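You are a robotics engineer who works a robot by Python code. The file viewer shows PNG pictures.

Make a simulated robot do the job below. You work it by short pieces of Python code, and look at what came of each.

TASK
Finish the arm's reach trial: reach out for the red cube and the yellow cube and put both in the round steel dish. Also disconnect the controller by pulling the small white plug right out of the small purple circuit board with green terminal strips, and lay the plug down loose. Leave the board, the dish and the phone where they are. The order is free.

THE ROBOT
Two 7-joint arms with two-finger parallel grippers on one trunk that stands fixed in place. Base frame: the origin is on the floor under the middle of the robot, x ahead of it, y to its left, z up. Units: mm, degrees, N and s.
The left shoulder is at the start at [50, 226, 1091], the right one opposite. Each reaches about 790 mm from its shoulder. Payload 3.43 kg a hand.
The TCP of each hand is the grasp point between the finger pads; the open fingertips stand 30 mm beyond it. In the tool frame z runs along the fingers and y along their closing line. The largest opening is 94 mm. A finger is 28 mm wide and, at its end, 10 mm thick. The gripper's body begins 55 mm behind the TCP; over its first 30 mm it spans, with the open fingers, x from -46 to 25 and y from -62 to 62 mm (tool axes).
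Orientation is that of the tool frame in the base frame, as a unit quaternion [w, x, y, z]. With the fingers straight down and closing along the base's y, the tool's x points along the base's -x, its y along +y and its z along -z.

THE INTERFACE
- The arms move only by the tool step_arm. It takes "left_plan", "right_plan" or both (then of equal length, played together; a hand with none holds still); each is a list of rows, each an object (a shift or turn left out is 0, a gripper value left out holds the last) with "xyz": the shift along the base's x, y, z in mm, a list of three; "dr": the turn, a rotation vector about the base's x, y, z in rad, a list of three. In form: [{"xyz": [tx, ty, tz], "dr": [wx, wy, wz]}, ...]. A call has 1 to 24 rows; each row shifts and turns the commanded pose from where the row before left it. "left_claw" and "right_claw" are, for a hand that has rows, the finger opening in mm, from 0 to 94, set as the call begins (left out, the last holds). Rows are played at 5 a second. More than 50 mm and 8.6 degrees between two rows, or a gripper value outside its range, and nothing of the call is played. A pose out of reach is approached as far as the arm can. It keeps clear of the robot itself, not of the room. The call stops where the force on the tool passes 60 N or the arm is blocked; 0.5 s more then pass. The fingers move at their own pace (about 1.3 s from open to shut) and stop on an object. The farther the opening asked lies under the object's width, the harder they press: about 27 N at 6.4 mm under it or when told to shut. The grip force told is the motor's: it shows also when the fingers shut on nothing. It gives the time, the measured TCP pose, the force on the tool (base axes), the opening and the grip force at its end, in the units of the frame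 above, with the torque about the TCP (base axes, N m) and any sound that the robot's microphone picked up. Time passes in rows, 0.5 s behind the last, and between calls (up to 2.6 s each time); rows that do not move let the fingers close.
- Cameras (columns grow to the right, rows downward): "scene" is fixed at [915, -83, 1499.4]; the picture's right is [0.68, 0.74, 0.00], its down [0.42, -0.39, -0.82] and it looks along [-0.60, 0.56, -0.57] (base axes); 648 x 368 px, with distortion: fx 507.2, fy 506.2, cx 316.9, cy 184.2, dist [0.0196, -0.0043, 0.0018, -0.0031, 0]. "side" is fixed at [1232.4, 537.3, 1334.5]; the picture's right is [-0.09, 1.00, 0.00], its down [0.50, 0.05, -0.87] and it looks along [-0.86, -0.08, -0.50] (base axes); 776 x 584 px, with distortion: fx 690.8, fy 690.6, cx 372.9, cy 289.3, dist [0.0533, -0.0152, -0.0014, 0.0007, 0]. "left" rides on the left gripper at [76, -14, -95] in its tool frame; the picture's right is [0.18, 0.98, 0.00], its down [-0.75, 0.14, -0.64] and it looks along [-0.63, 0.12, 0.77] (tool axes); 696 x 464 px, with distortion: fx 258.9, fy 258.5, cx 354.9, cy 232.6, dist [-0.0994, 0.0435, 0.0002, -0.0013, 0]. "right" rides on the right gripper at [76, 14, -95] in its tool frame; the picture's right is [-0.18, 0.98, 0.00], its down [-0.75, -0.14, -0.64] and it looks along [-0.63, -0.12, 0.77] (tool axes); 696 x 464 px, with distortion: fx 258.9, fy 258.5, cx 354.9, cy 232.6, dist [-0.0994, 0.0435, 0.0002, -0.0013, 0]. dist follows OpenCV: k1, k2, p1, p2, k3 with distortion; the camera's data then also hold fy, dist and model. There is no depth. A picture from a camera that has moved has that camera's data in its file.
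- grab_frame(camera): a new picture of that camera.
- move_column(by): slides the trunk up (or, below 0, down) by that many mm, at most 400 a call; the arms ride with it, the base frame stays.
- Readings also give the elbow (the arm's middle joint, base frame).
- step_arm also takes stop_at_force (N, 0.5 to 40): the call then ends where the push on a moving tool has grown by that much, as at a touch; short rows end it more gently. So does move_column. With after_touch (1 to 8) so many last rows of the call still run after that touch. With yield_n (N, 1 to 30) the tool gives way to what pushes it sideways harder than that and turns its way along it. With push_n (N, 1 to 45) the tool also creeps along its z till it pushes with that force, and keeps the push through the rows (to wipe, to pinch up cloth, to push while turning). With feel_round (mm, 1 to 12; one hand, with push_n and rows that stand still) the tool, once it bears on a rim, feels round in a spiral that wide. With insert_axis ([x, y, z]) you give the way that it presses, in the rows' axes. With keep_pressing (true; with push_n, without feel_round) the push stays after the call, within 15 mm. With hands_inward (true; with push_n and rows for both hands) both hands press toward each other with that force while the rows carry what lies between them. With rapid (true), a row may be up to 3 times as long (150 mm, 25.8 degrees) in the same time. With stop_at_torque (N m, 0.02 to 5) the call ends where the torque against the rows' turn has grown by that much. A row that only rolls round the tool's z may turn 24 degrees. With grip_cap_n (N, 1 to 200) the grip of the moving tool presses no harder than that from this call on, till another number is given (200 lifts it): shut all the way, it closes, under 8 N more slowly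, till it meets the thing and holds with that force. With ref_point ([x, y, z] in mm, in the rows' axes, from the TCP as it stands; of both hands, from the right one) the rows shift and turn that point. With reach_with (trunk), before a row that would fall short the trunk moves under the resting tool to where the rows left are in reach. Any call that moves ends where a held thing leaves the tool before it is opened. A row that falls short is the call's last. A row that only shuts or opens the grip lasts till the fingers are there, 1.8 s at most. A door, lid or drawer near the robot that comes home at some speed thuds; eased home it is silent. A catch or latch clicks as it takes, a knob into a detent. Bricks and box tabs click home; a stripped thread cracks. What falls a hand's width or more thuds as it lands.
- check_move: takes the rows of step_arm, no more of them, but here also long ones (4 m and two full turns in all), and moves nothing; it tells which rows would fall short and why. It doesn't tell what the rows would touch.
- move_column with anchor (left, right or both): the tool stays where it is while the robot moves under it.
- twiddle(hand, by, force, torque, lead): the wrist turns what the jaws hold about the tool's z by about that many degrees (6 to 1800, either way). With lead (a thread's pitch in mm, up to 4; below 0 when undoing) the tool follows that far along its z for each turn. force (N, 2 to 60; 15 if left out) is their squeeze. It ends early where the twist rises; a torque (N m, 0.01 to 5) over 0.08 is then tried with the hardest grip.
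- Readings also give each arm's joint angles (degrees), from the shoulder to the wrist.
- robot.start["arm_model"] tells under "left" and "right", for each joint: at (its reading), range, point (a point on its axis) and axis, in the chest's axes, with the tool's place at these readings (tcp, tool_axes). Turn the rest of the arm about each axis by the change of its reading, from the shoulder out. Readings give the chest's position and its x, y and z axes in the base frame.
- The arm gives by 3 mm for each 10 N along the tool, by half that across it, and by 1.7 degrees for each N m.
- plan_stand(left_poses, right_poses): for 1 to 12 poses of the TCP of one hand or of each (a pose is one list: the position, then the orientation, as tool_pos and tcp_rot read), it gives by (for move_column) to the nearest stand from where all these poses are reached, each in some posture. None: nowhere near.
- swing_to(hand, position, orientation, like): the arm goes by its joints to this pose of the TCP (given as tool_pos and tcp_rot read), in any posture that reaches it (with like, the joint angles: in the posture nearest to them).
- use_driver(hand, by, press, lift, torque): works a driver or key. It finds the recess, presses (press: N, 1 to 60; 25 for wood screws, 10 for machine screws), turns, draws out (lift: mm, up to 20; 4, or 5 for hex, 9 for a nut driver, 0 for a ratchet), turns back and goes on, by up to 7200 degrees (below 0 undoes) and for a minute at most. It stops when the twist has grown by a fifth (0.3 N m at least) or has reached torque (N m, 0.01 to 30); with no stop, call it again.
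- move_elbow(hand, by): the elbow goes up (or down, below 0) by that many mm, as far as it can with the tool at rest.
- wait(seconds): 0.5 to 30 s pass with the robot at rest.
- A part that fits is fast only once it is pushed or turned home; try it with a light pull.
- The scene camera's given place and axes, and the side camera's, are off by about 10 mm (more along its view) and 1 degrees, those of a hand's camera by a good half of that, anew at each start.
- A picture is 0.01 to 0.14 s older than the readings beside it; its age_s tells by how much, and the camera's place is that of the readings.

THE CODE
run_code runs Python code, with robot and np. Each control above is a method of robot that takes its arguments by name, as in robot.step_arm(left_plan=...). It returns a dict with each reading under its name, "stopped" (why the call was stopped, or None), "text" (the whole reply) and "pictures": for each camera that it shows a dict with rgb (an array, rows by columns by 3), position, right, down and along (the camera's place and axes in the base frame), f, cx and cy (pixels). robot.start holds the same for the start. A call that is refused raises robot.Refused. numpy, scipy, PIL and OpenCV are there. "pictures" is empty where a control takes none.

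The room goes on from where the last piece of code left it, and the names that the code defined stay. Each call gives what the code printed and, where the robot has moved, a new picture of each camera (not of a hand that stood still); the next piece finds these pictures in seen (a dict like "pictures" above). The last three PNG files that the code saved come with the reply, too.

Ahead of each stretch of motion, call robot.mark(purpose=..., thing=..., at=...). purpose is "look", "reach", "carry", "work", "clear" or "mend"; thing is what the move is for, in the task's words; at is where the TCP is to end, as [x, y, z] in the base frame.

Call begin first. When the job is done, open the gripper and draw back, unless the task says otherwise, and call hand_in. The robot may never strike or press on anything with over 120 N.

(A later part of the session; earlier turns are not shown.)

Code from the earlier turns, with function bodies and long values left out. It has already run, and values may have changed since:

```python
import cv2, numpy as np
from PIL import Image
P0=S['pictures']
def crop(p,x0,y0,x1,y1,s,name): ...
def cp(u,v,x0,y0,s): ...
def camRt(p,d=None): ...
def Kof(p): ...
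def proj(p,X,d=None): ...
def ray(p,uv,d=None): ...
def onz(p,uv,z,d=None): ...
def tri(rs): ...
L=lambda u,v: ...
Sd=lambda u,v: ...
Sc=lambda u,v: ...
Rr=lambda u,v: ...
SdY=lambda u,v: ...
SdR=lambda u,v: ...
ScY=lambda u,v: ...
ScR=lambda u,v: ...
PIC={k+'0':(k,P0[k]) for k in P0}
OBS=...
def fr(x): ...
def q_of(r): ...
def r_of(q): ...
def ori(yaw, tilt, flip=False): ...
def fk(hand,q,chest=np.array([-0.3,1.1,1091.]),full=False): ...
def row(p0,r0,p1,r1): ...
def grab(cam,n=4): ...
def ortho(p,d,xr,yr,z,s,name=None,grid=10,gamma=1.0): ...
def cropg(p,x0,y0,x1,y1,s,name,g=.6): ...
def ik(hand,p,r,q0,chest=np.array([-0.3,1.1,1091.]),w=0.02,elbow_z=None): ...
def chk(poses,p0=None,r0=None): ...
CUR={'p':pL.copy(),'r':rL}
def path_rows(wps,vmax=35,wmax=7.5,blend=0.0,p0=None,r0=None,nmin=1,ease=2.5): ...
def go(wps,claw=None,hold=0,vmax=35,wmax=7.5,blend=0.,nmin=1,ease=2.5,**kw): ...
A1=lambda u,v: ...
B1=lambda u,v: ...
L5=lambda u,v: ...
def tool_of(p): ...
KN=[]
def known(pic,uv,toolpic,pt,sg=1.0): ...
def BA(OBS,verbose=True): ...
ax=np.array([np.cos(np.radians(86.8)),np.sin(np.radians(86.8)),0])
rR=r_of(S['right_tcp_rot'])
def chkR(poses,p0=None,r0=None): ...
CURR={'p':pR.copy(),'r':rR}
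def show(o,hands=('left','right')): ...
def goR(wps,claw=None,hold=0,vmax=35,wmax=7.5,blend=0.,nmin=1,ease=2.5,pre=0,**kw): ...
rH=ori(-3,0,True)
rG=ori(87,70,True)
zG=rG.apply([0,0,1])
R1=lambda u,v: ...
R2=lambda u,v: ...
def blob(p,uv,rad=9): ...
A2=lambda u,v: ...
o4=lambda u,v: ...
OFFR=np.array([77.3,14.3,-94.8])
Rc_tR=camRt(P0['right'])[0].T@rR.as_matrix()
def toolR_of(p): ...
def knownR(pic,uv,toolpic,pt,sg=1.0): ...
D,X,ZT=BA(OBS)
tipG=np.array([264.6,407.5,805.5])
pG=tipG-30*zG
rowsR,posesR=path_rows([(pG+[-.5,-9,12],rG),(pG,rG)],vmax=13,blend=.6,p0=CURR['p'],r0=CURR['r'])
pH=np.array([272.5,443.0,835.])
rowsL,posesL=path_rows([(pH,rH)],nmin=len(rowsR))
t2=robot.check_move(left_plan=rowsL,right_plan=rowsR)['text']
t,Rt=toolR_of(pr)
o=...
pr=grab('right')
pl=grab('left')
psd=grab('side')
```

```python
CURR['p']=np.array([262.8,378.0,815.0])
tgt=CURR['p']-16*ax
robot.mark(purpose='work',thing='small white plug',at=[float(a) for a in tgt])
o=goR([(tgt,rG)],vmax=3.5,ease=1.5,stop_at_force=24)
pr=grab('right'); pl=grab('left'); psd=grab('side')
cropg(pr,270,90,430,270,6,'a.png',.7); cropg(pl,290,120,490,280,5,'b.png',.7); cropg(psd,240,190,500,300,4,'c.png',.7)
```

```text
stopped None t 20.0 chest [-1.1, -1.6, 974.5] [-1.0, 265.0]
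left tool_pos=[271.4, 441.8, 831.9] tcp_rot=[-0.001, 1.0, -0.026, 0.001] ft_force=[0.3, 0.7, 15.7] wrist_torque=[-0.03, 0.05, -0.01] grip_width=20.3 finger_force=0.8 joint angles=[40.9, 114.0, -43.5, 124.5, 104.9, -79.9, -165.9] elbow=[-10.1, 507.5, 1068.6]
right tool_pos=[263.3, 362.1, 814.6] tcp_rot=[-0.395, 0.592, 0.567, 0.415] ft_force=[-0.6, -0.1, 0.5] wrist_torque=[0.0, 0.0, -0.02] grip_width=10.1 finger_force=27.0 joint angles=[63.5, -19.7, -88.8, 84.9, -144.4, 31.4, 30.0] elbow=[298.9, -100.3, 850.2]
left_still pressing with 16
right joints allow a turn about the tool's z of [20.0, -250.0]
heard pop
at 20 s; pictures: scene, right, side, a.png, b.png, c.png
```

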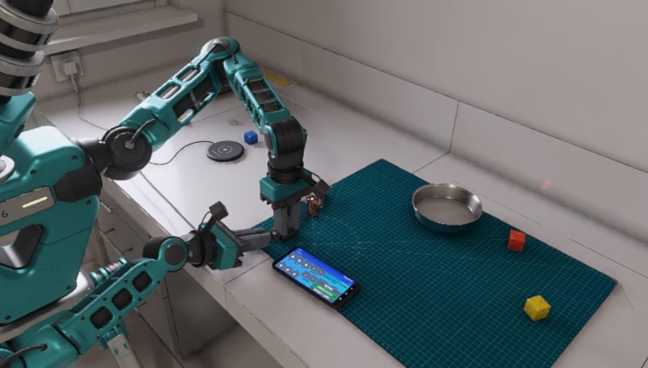

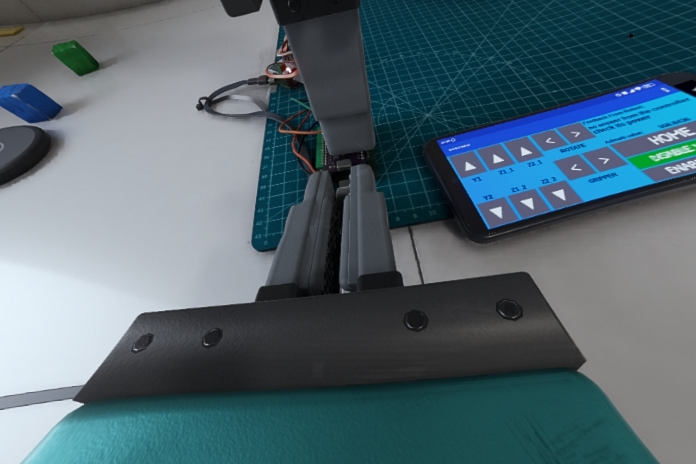

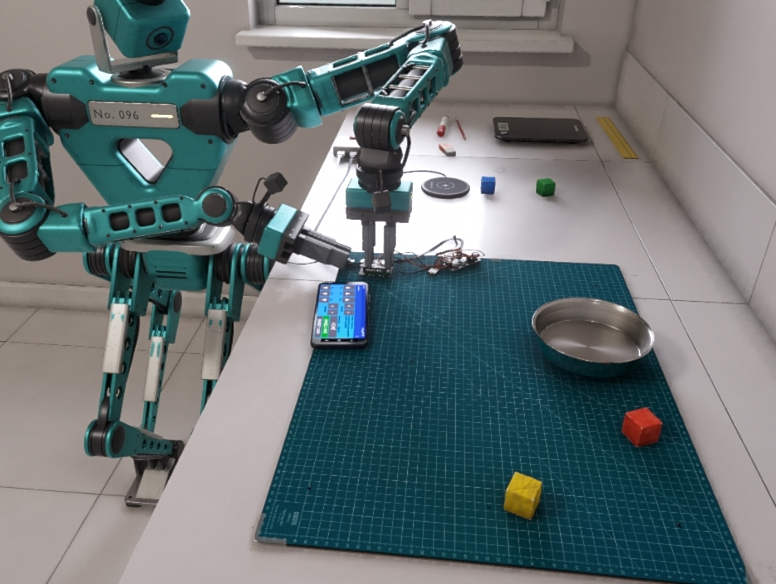

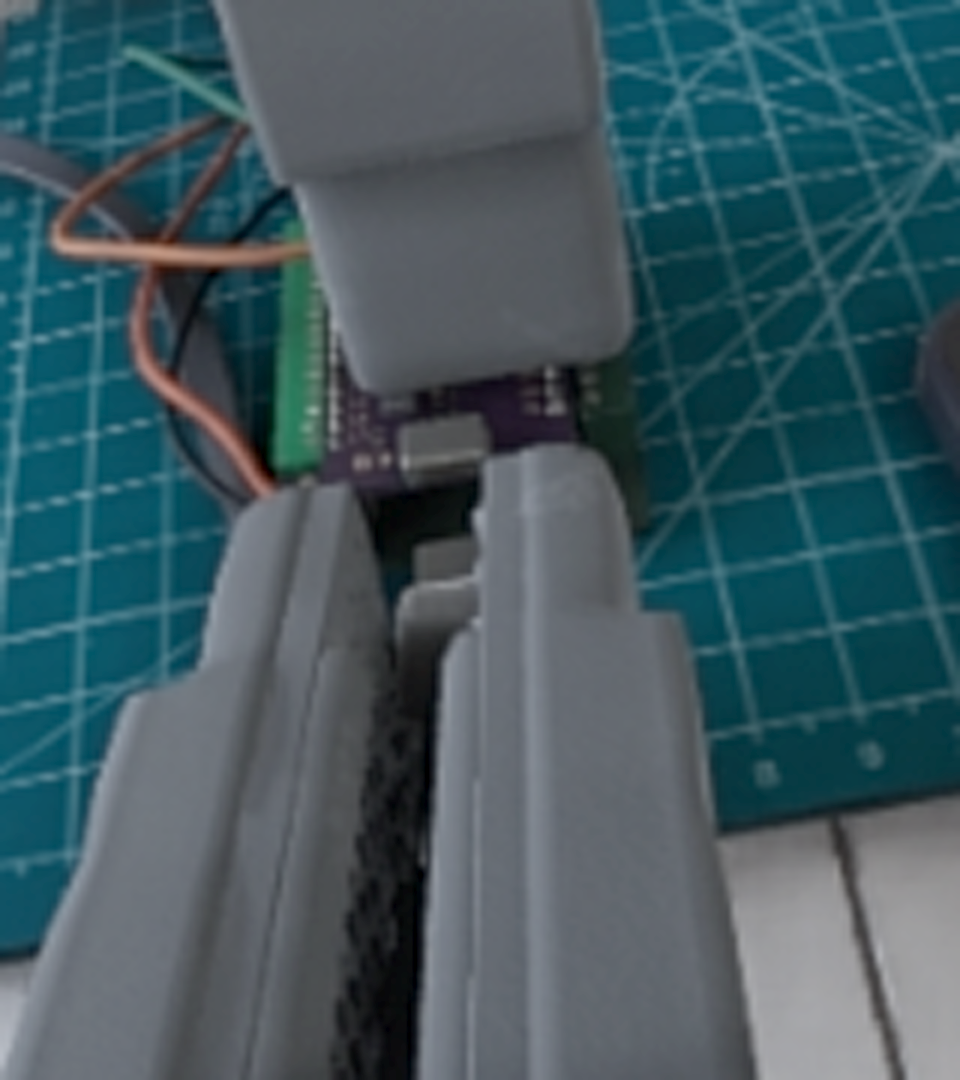

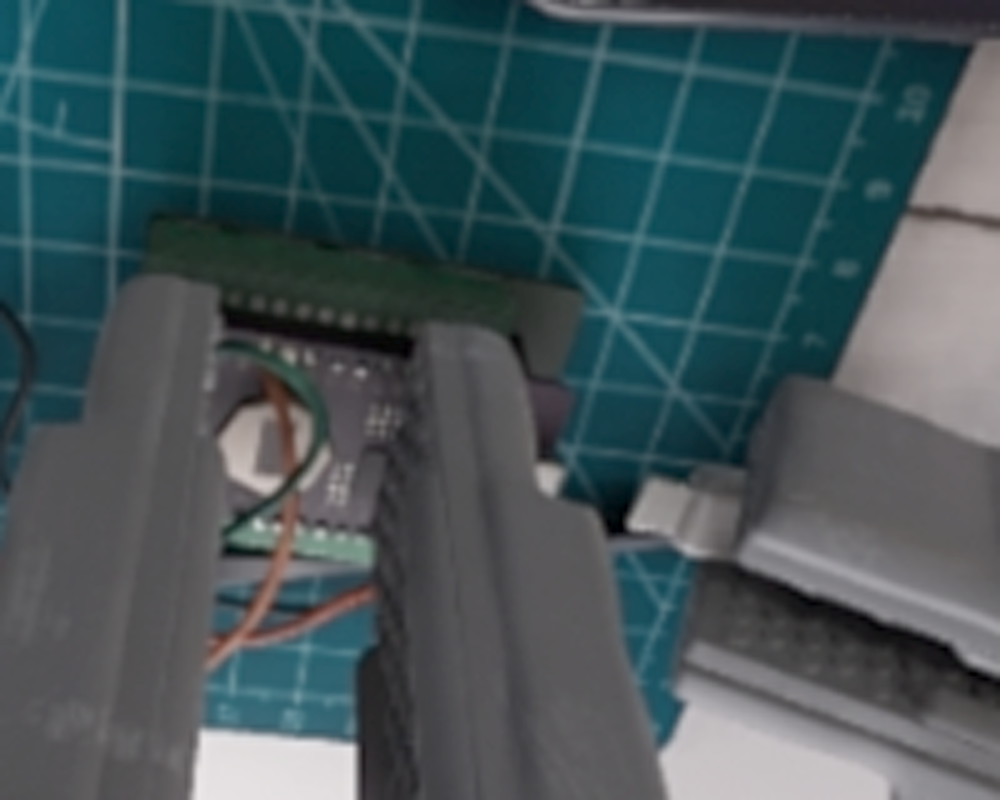

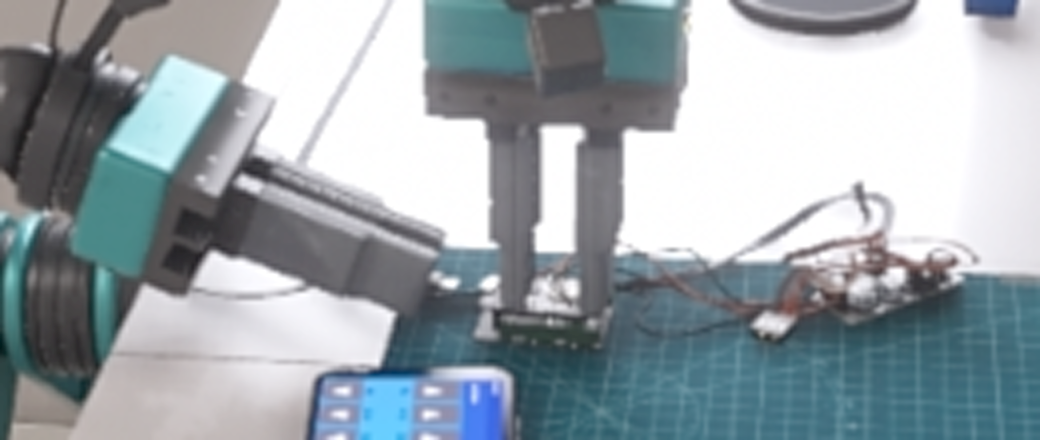

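```python
CURR['p']=np.array([262.8,362.1,814.8])
corner=CURR['p']+rG.apply([-14,0,30]); print(corner)
rG2=ori(85,65,True)
c2=np.array([279.,386.,786.0]); pLay=c2-rG2.apply([-14,0,30])
mid=np.array([277.,386.,791.0])-rG2.apply([-14,0,30])
robot.mark(purpose='carry',thing='small white plug',at=[float(a) for a in pLay])
o=goR([(mid,rG2),(pLay,rG2)],vmax=5,wmax=3,blend=.4,ease=1.5,stop_at_force=4)
pr=grab('right'); pl=grab('left'); psd=grab('side')
cropg(pl,290,100,560,290,4,'a.png',.7)
home=np.array([370.,70,930]); rHome=ori(70,55,True)
wps=[(CURR['p']+[0,-12,30],rG2),(home,rHome)]
rows,_=path_rows(wps,vmax=32,blend=.5,p0=CURR['p'],r0=CURR['r'],ease=3); t2=robot.check_move(right_plan=rows)['text']; print(t2)
robot.mark(purpose='clear',thing='small white plug',at=[float(a) for a in home])
o=goR(wps,claw=30,vmax=32,blend=.5,pre=3,ease=3)
pl=grab('left'); psc=grab('scene')
cropg(pl,290,100,600,330,4,'b.png',.7); cropg(psc,90,125,330,295,5,'c.png',.8)
```

```text
[264.02 385.47 791.38]
stopped None t 21.5 chest [-0.2, -1.2, 973.8] [-1.0, 265.0]
left tool_pos=[271.4, 441.8, 831.9] tcp_rot=[-0.001, 1.0, -0.026, 0.001] ft_force=[0.2, 0.5, 16.8] wrist_torque=[-0.04, 0.12, 0.01] grip_width=20.3 finger_force=0.2 joint angles=[41.0, 114.0, -43.4, 124.5, 104.9, -79.9, -165.9] elbow=[-10.1, 507.5, 1068.6]
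right tool_pos=[276.0, 365.3, 812.2] tcp_rot=[-0.364, 0.621, 0.57, 0.397] ft_force=[-0.4, 0.1, -1.0] wrist_torque=[-0.01, -0.01, -0.01] grip_width=10.1 finger_force=26.6 joint angles=[67.8, -21.4, -89.1, 81.9, -139.6, 34.9, 30.7] elbow=[305.7, -96.1, 871.4]
left_still pressing with 16
right joints allow a turn about the tool's z of [20.0, -230.0]
every row is in reach
stopped None t 25.7 chest [-1.2, -0.2, 973.6] [-1.0, 265.0]
left tool_pos=[271.5, 441.8, 831.9] tcp_rot=[-0.001, 1.0, -0.026, 0.001] ft_force=[0.8, 0.1, 15.3] wrist_torque=[-0.02, 0.05, 0.01] grip_width=20.3 finger_force=0.7 joint angles=[40.9, 114.0, -43.6, 124.6, 104.8, -79.7, -165.9] elbow=[-12.5, 508.9, 1067.9]
right tool_pos=[369.2, 68.8, 930.9] tcp_rot=[-0.266, 0.727, 0.509, 0.378] ft_force=[0.4, 1.1, -0.5] wrist_torque=[-0.01, 0.02, -0.02] grip_width=29.9 finger_force=0.1 joint angles=[83.4, 29.0, -69.5, 124.8, -109.5, 57.8, 29.2] elbow=[323.0, -357.0, 948.9]
left_still pressing with 16
right joints allow a turn about the tool's z of [180.0, -280.0]
at 26 s; pictures: scene, right, side, a.png, b.png, c.png
```

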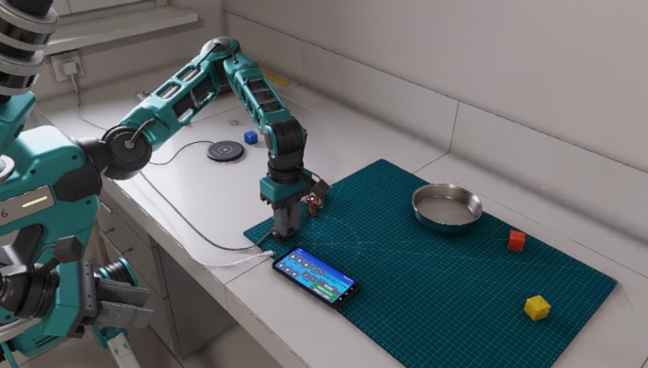

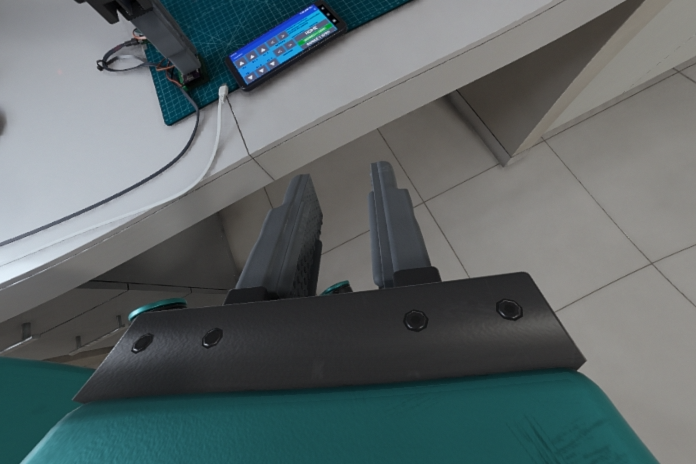

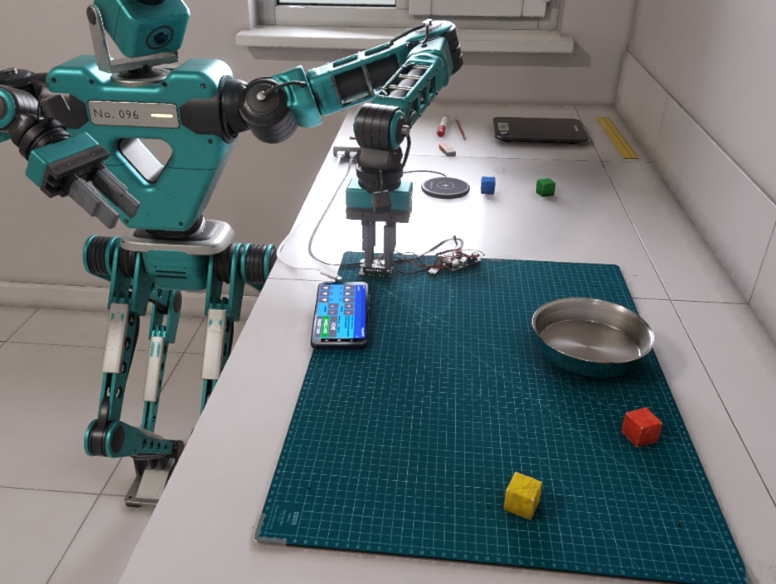

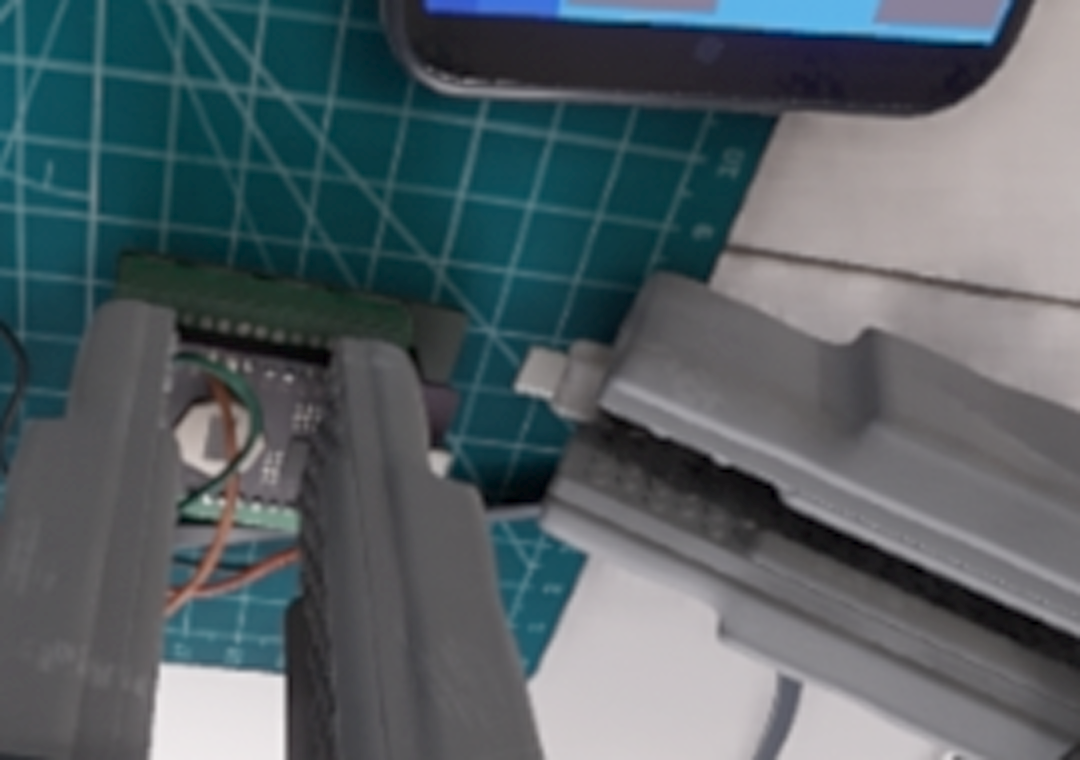

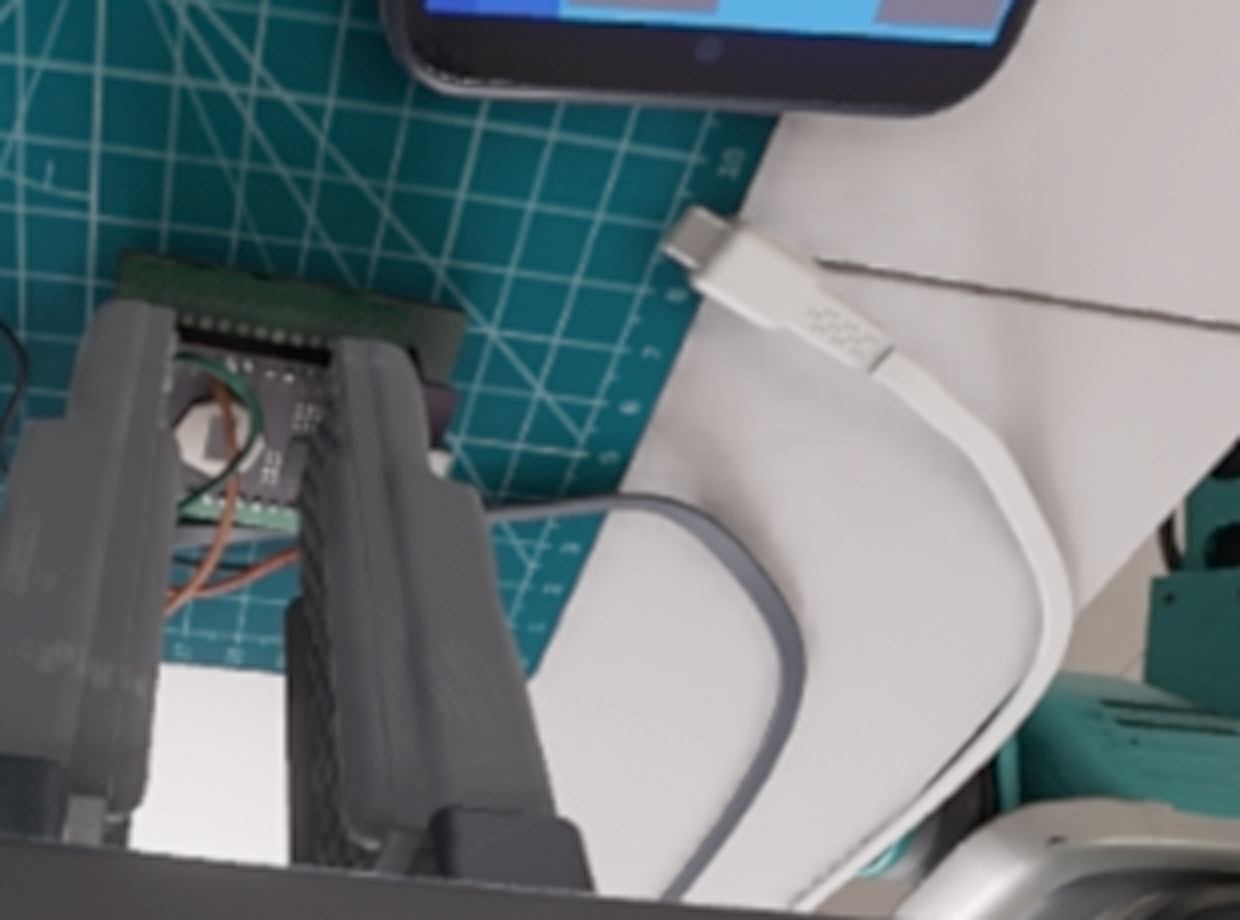

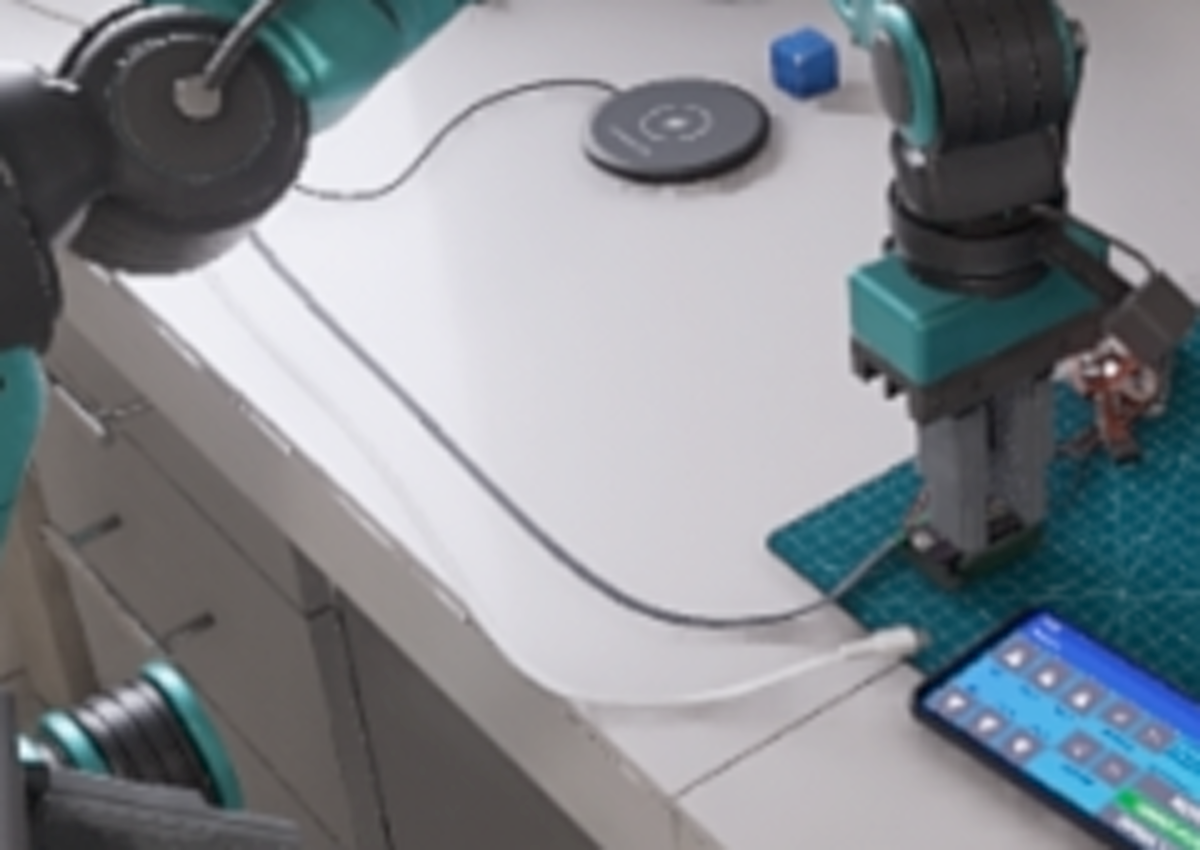

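```python
PLUG_A=psc['rgb'].copy()
plA=pl
rows=[{'xyz':[0.1*a,a,0]} for a in [0.5,2,3,2.5]]
print(robot.check_move(left_plan=[{'xyz':[2,19,0]}])['text'])
robot.mark(purpose='mend',thing='small purple circuit board',at=[273.4,460.3,831.5])
o=robot.step_arm(left_plan=rows,push_n=7,keep_pressing=True); show(o)
pl=grab('left',2)
# did the board keep its place in the hand picture, i.e. follow the fingers?
def shift(a,b,box,m=25):
    x0,y0,x1,y1=box
    r=cv2.matchTemplate(b[y0-m:y1+m,x0-m:x1+m],a[y0:y1,x0:x1],cv2.TM_CCOEFF_NORMED); _,v,_,l=cv2.minMaxLoc(r); return l[0]-m,l[1]-m,v
sft=shift(plA['rgb'],pl['rgb'],(336,188,362,226)); print(sft)
if abs(sft[0])<=3 and sft[2]>.7:
    rows=[{'xyz':[0.1*a,a,0]} for a in [2.5,3.3,3.2,2]]
    o=robot.step_arm(left_plan=rows,push_n=7); show(o)
    pl=grab('left',2); print(shift(plA['rgb'],pl['rgb'],(336,188,362,226)))
cropg(pl,290,100,600,330,4,'a.png',.7)
psd=grab('side')
im=np.vstack([P0['side']['rgb'][225:295,310:510],psd['rgb'][225:295,310:510]])
Image.fromarray(cv2.resize(im,None,fx=6,fy=6,interpolation=cv2.INTER_CUBIC)).save('b.png')
```

```text
every row is in reach
stopped None t 30.2 chest [-0.9, 0.1, 973.5] [-1.0, 265.0]
left tool_pos=[271.5, 446.9, 832.9] tcp_rot=[0.003, 1.0, -0.026, 0.0] ft_force=[-0.2, -3.1, 7.8] wrist_torque=[-0.02, 0.0, 0.01] grip_width=19.6 finger_force=0.1 joint angles=[41.1, 114.3, -44.2, 123.4, 105.3, -79.7, -167.6] elbow=[-12.8, 509.3, 1067.5]
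right tool_pos=[370.2, 71.4, 931.8] tcp_rot=[-0.266, 0.727, 0.509, 0.378] ft_force=[-0.8, 0.5, -0.9] wrist_torque=[0.0, 0.0, 0.03] grip_width=29.9 finger_force=0.0 joint angles=[83.4, 28.9, -69.5, 124.7, -109.5, 57.8, 29.2] elbow=[323.0, -357.0, 948.9]
left_still pressing with 7
left joints allow a turn about the tool's z of [0.0, -360.0]
(1, 0, 0.9245643019676208)
stopped None t 31.3 chest [-0.9, 0.1, 973.5] [-1.0, 265.0]
left tool_pos=[272.7, 459.1, 832.8] tcp_rot=[0.002, 1.0, -0.026, 0.0] ft_force=[1.0, -3.4, 7.3] wrist_torque=[-0.05, 0.04, -0.01] grip_width=19.9 finger_force=0.0 joint angles=[41.2, 114.5, -45.0, 121.5, 105.4, -79.6, -169.8] elbow=[-12.7, 508.8, 1067.0]
right tool_pos=[370.2, 71.3, 931.6] tcp_rot=[-0.266, 0.727, 0.509, 0.378] ft_force=[-0.2, -0.3, 0.1] wrist_torque=[0.02, 0.01, -0.01] grip_width=29.9 finger_force=0.0 joint angles=[83.4, 28.9, -69.5, 124.7, -109.6, 57.8, 29.2] elbow=[323.0, -357.0, 948.9]
left joints allow a turn about the tool's z of [0.0, -360.0]
(2, 0, 0.8883011341094971)
at 31 s; pictures: scene, left, side, a.png, b.png
```

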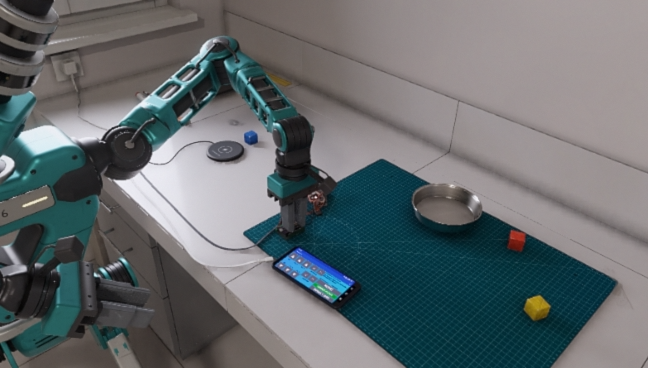

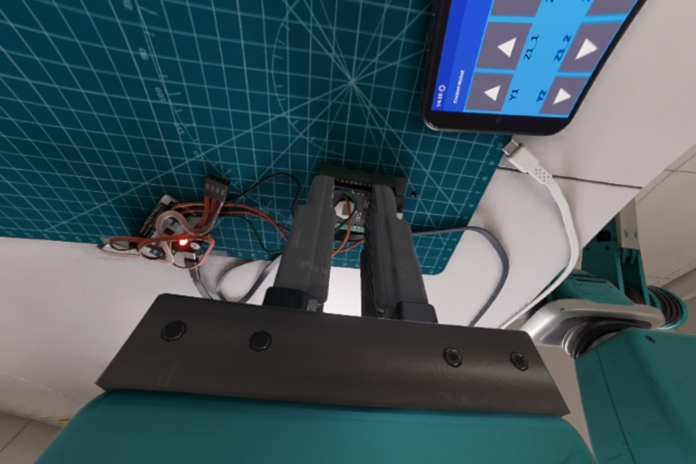

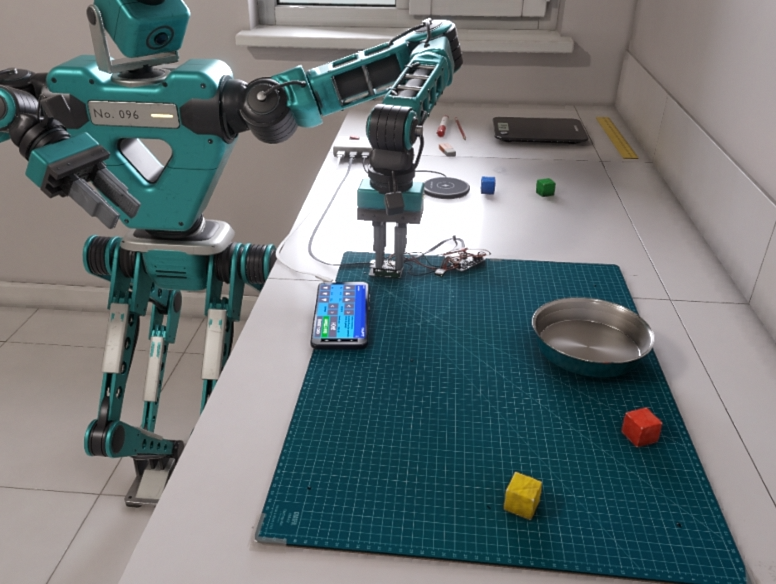

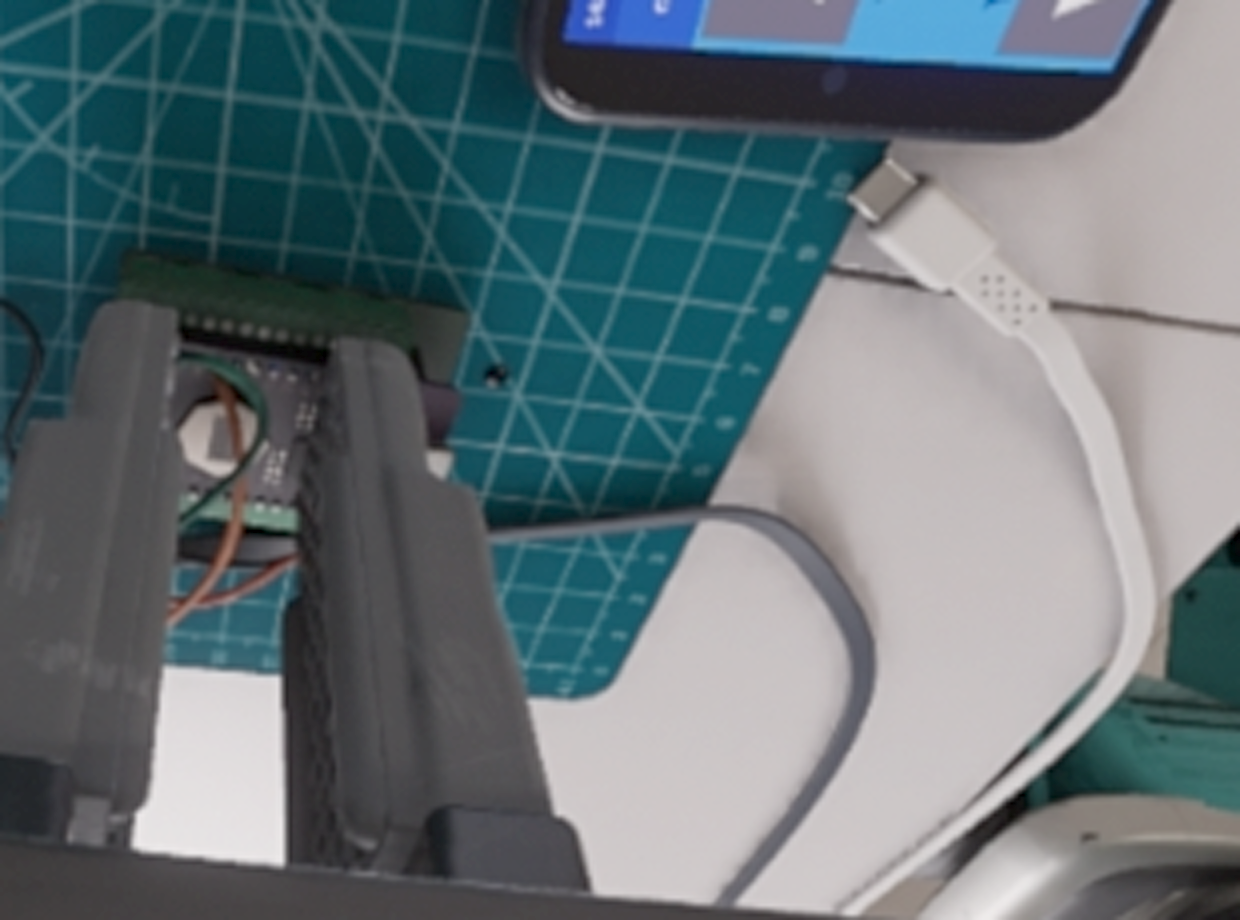

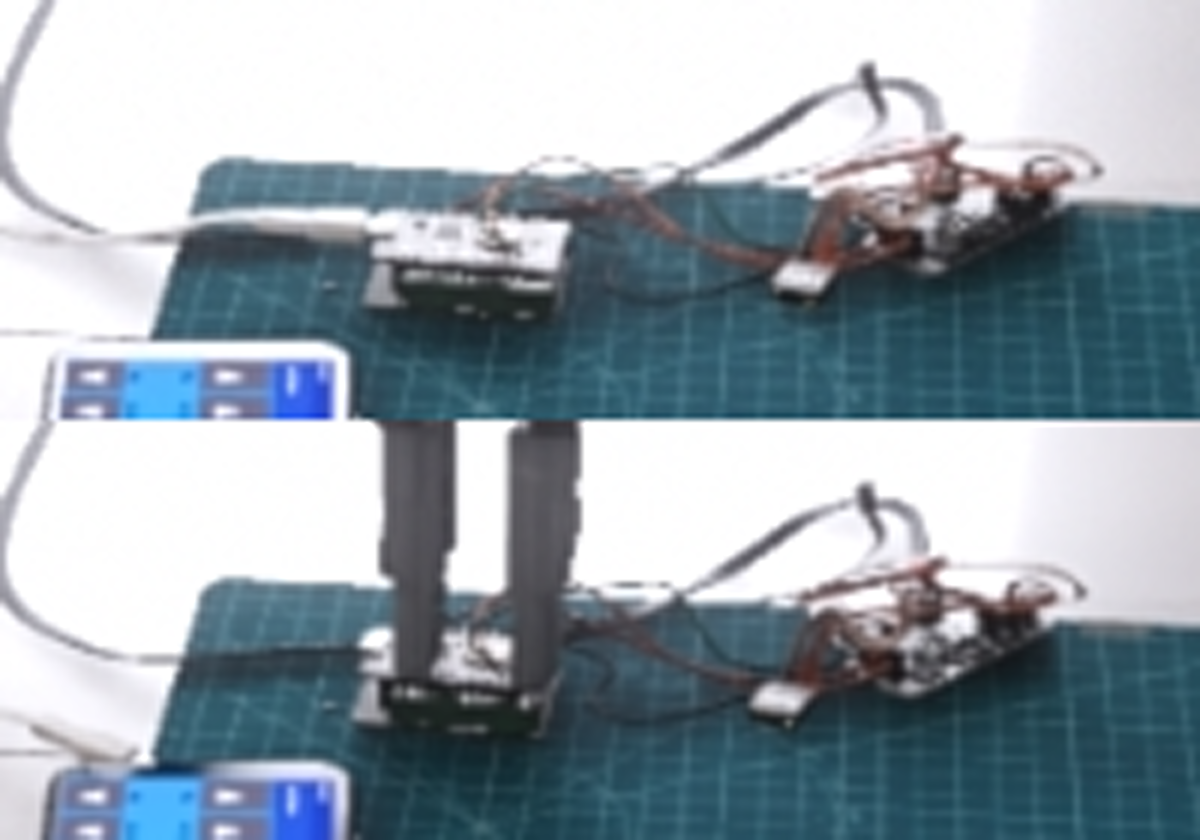

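```python
plB=pl
plC=grab('left'); prC=grab('right'); pscC=grab('scene')
ims=[ortho(p,D['left'],(130,340),(240,400),784,2.6,grid=20) for p in (plA,plB,plC)]
Image.fromarray(np.hstack(ims)).save('a.png')
ims=[ortho(pscC,D['scene'],(-260,360),(220,420),782,1.8,grid=40),ortho(prC,D['right'],(-260,360),(220,420),782,1.8,grid=40),ortho(P0['scene'],D['scene'],(-260,360),(220,420),782,1.8,grid=40)]
Image.fromarray(np.hstack(ims)).save('b.png')
```

```text
at 31 s; pictures: a.png, b.png
```

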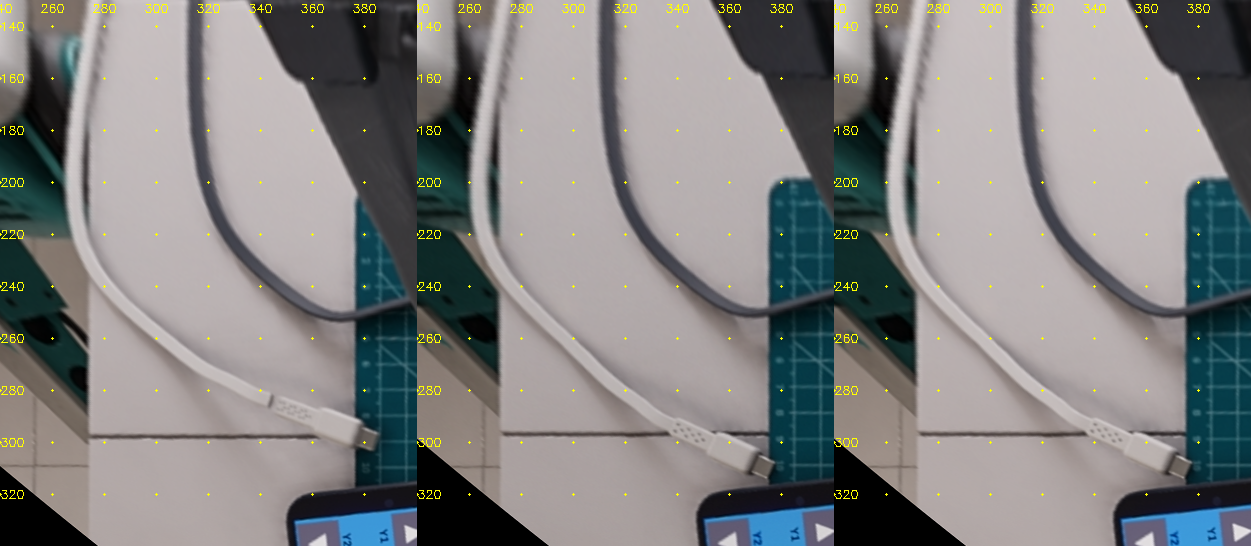

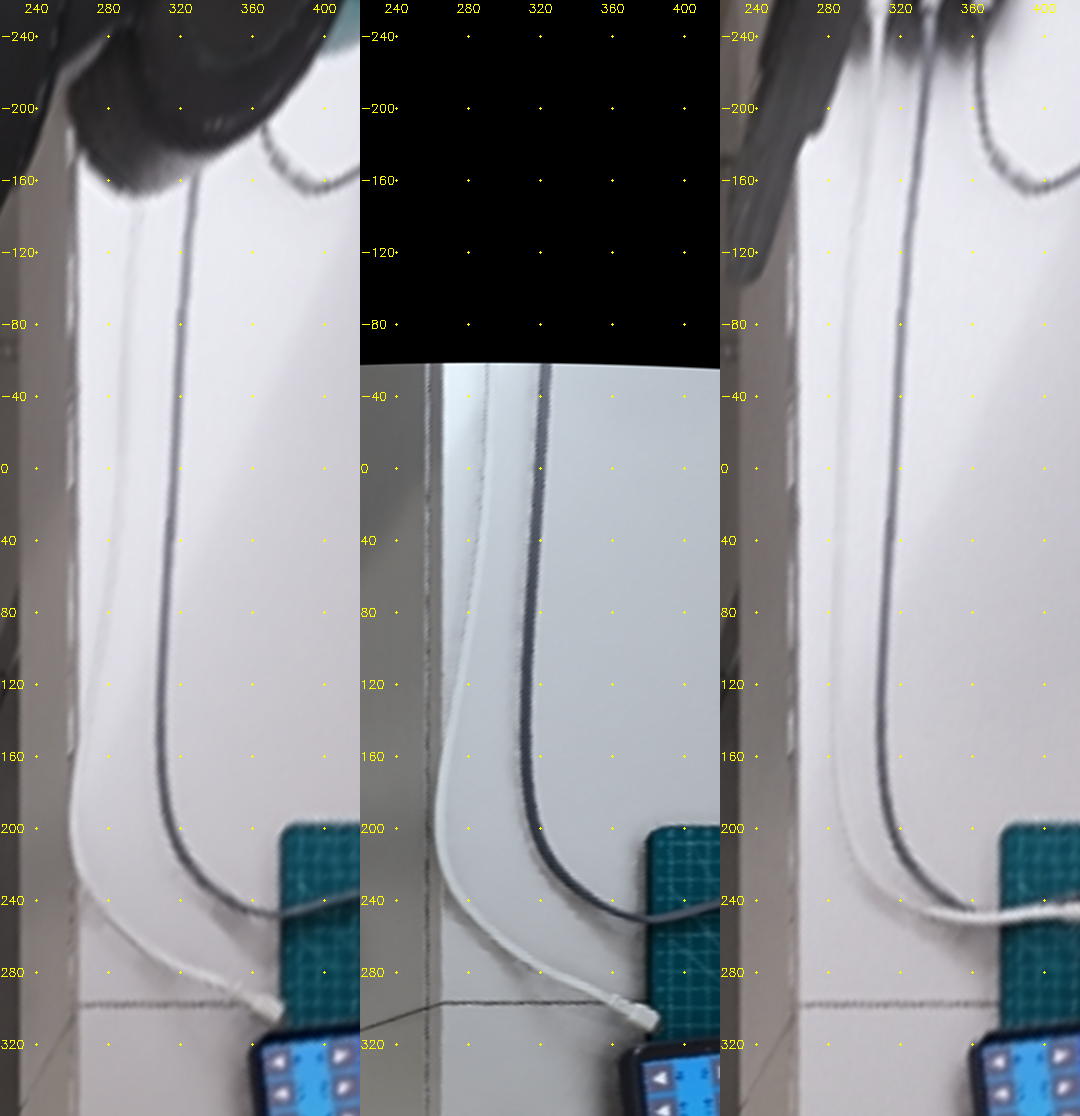

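```python
seq=[(plC,prC)]
for i in range(2):
    o=robot.wait(seconds=1.5); print(o['t'],o.get('heard'))
    seq.append((grab('left',2),grab('right',2)))
Image.fromarray(np.hstack([ortho(p,D['left'],(160,340),(240,400),788,3,grid=20) for p,_ in seq])).save('a.png')
Image.fromarray(np.hstack([cv2.resize(p['rgb'][60:220,160:270],None,fx=4,fy=4,interpolation=cv2.INTER_CUBIC) for _,p in seq])).save('b.png')
psd=grab('side'); cropg(psd,260,220,380,300,9,'c.png',1.6)
```

```text
32.8 None
34.3 None
at 34 s; pictures: scene, side, a.png, b.png, c.png
```

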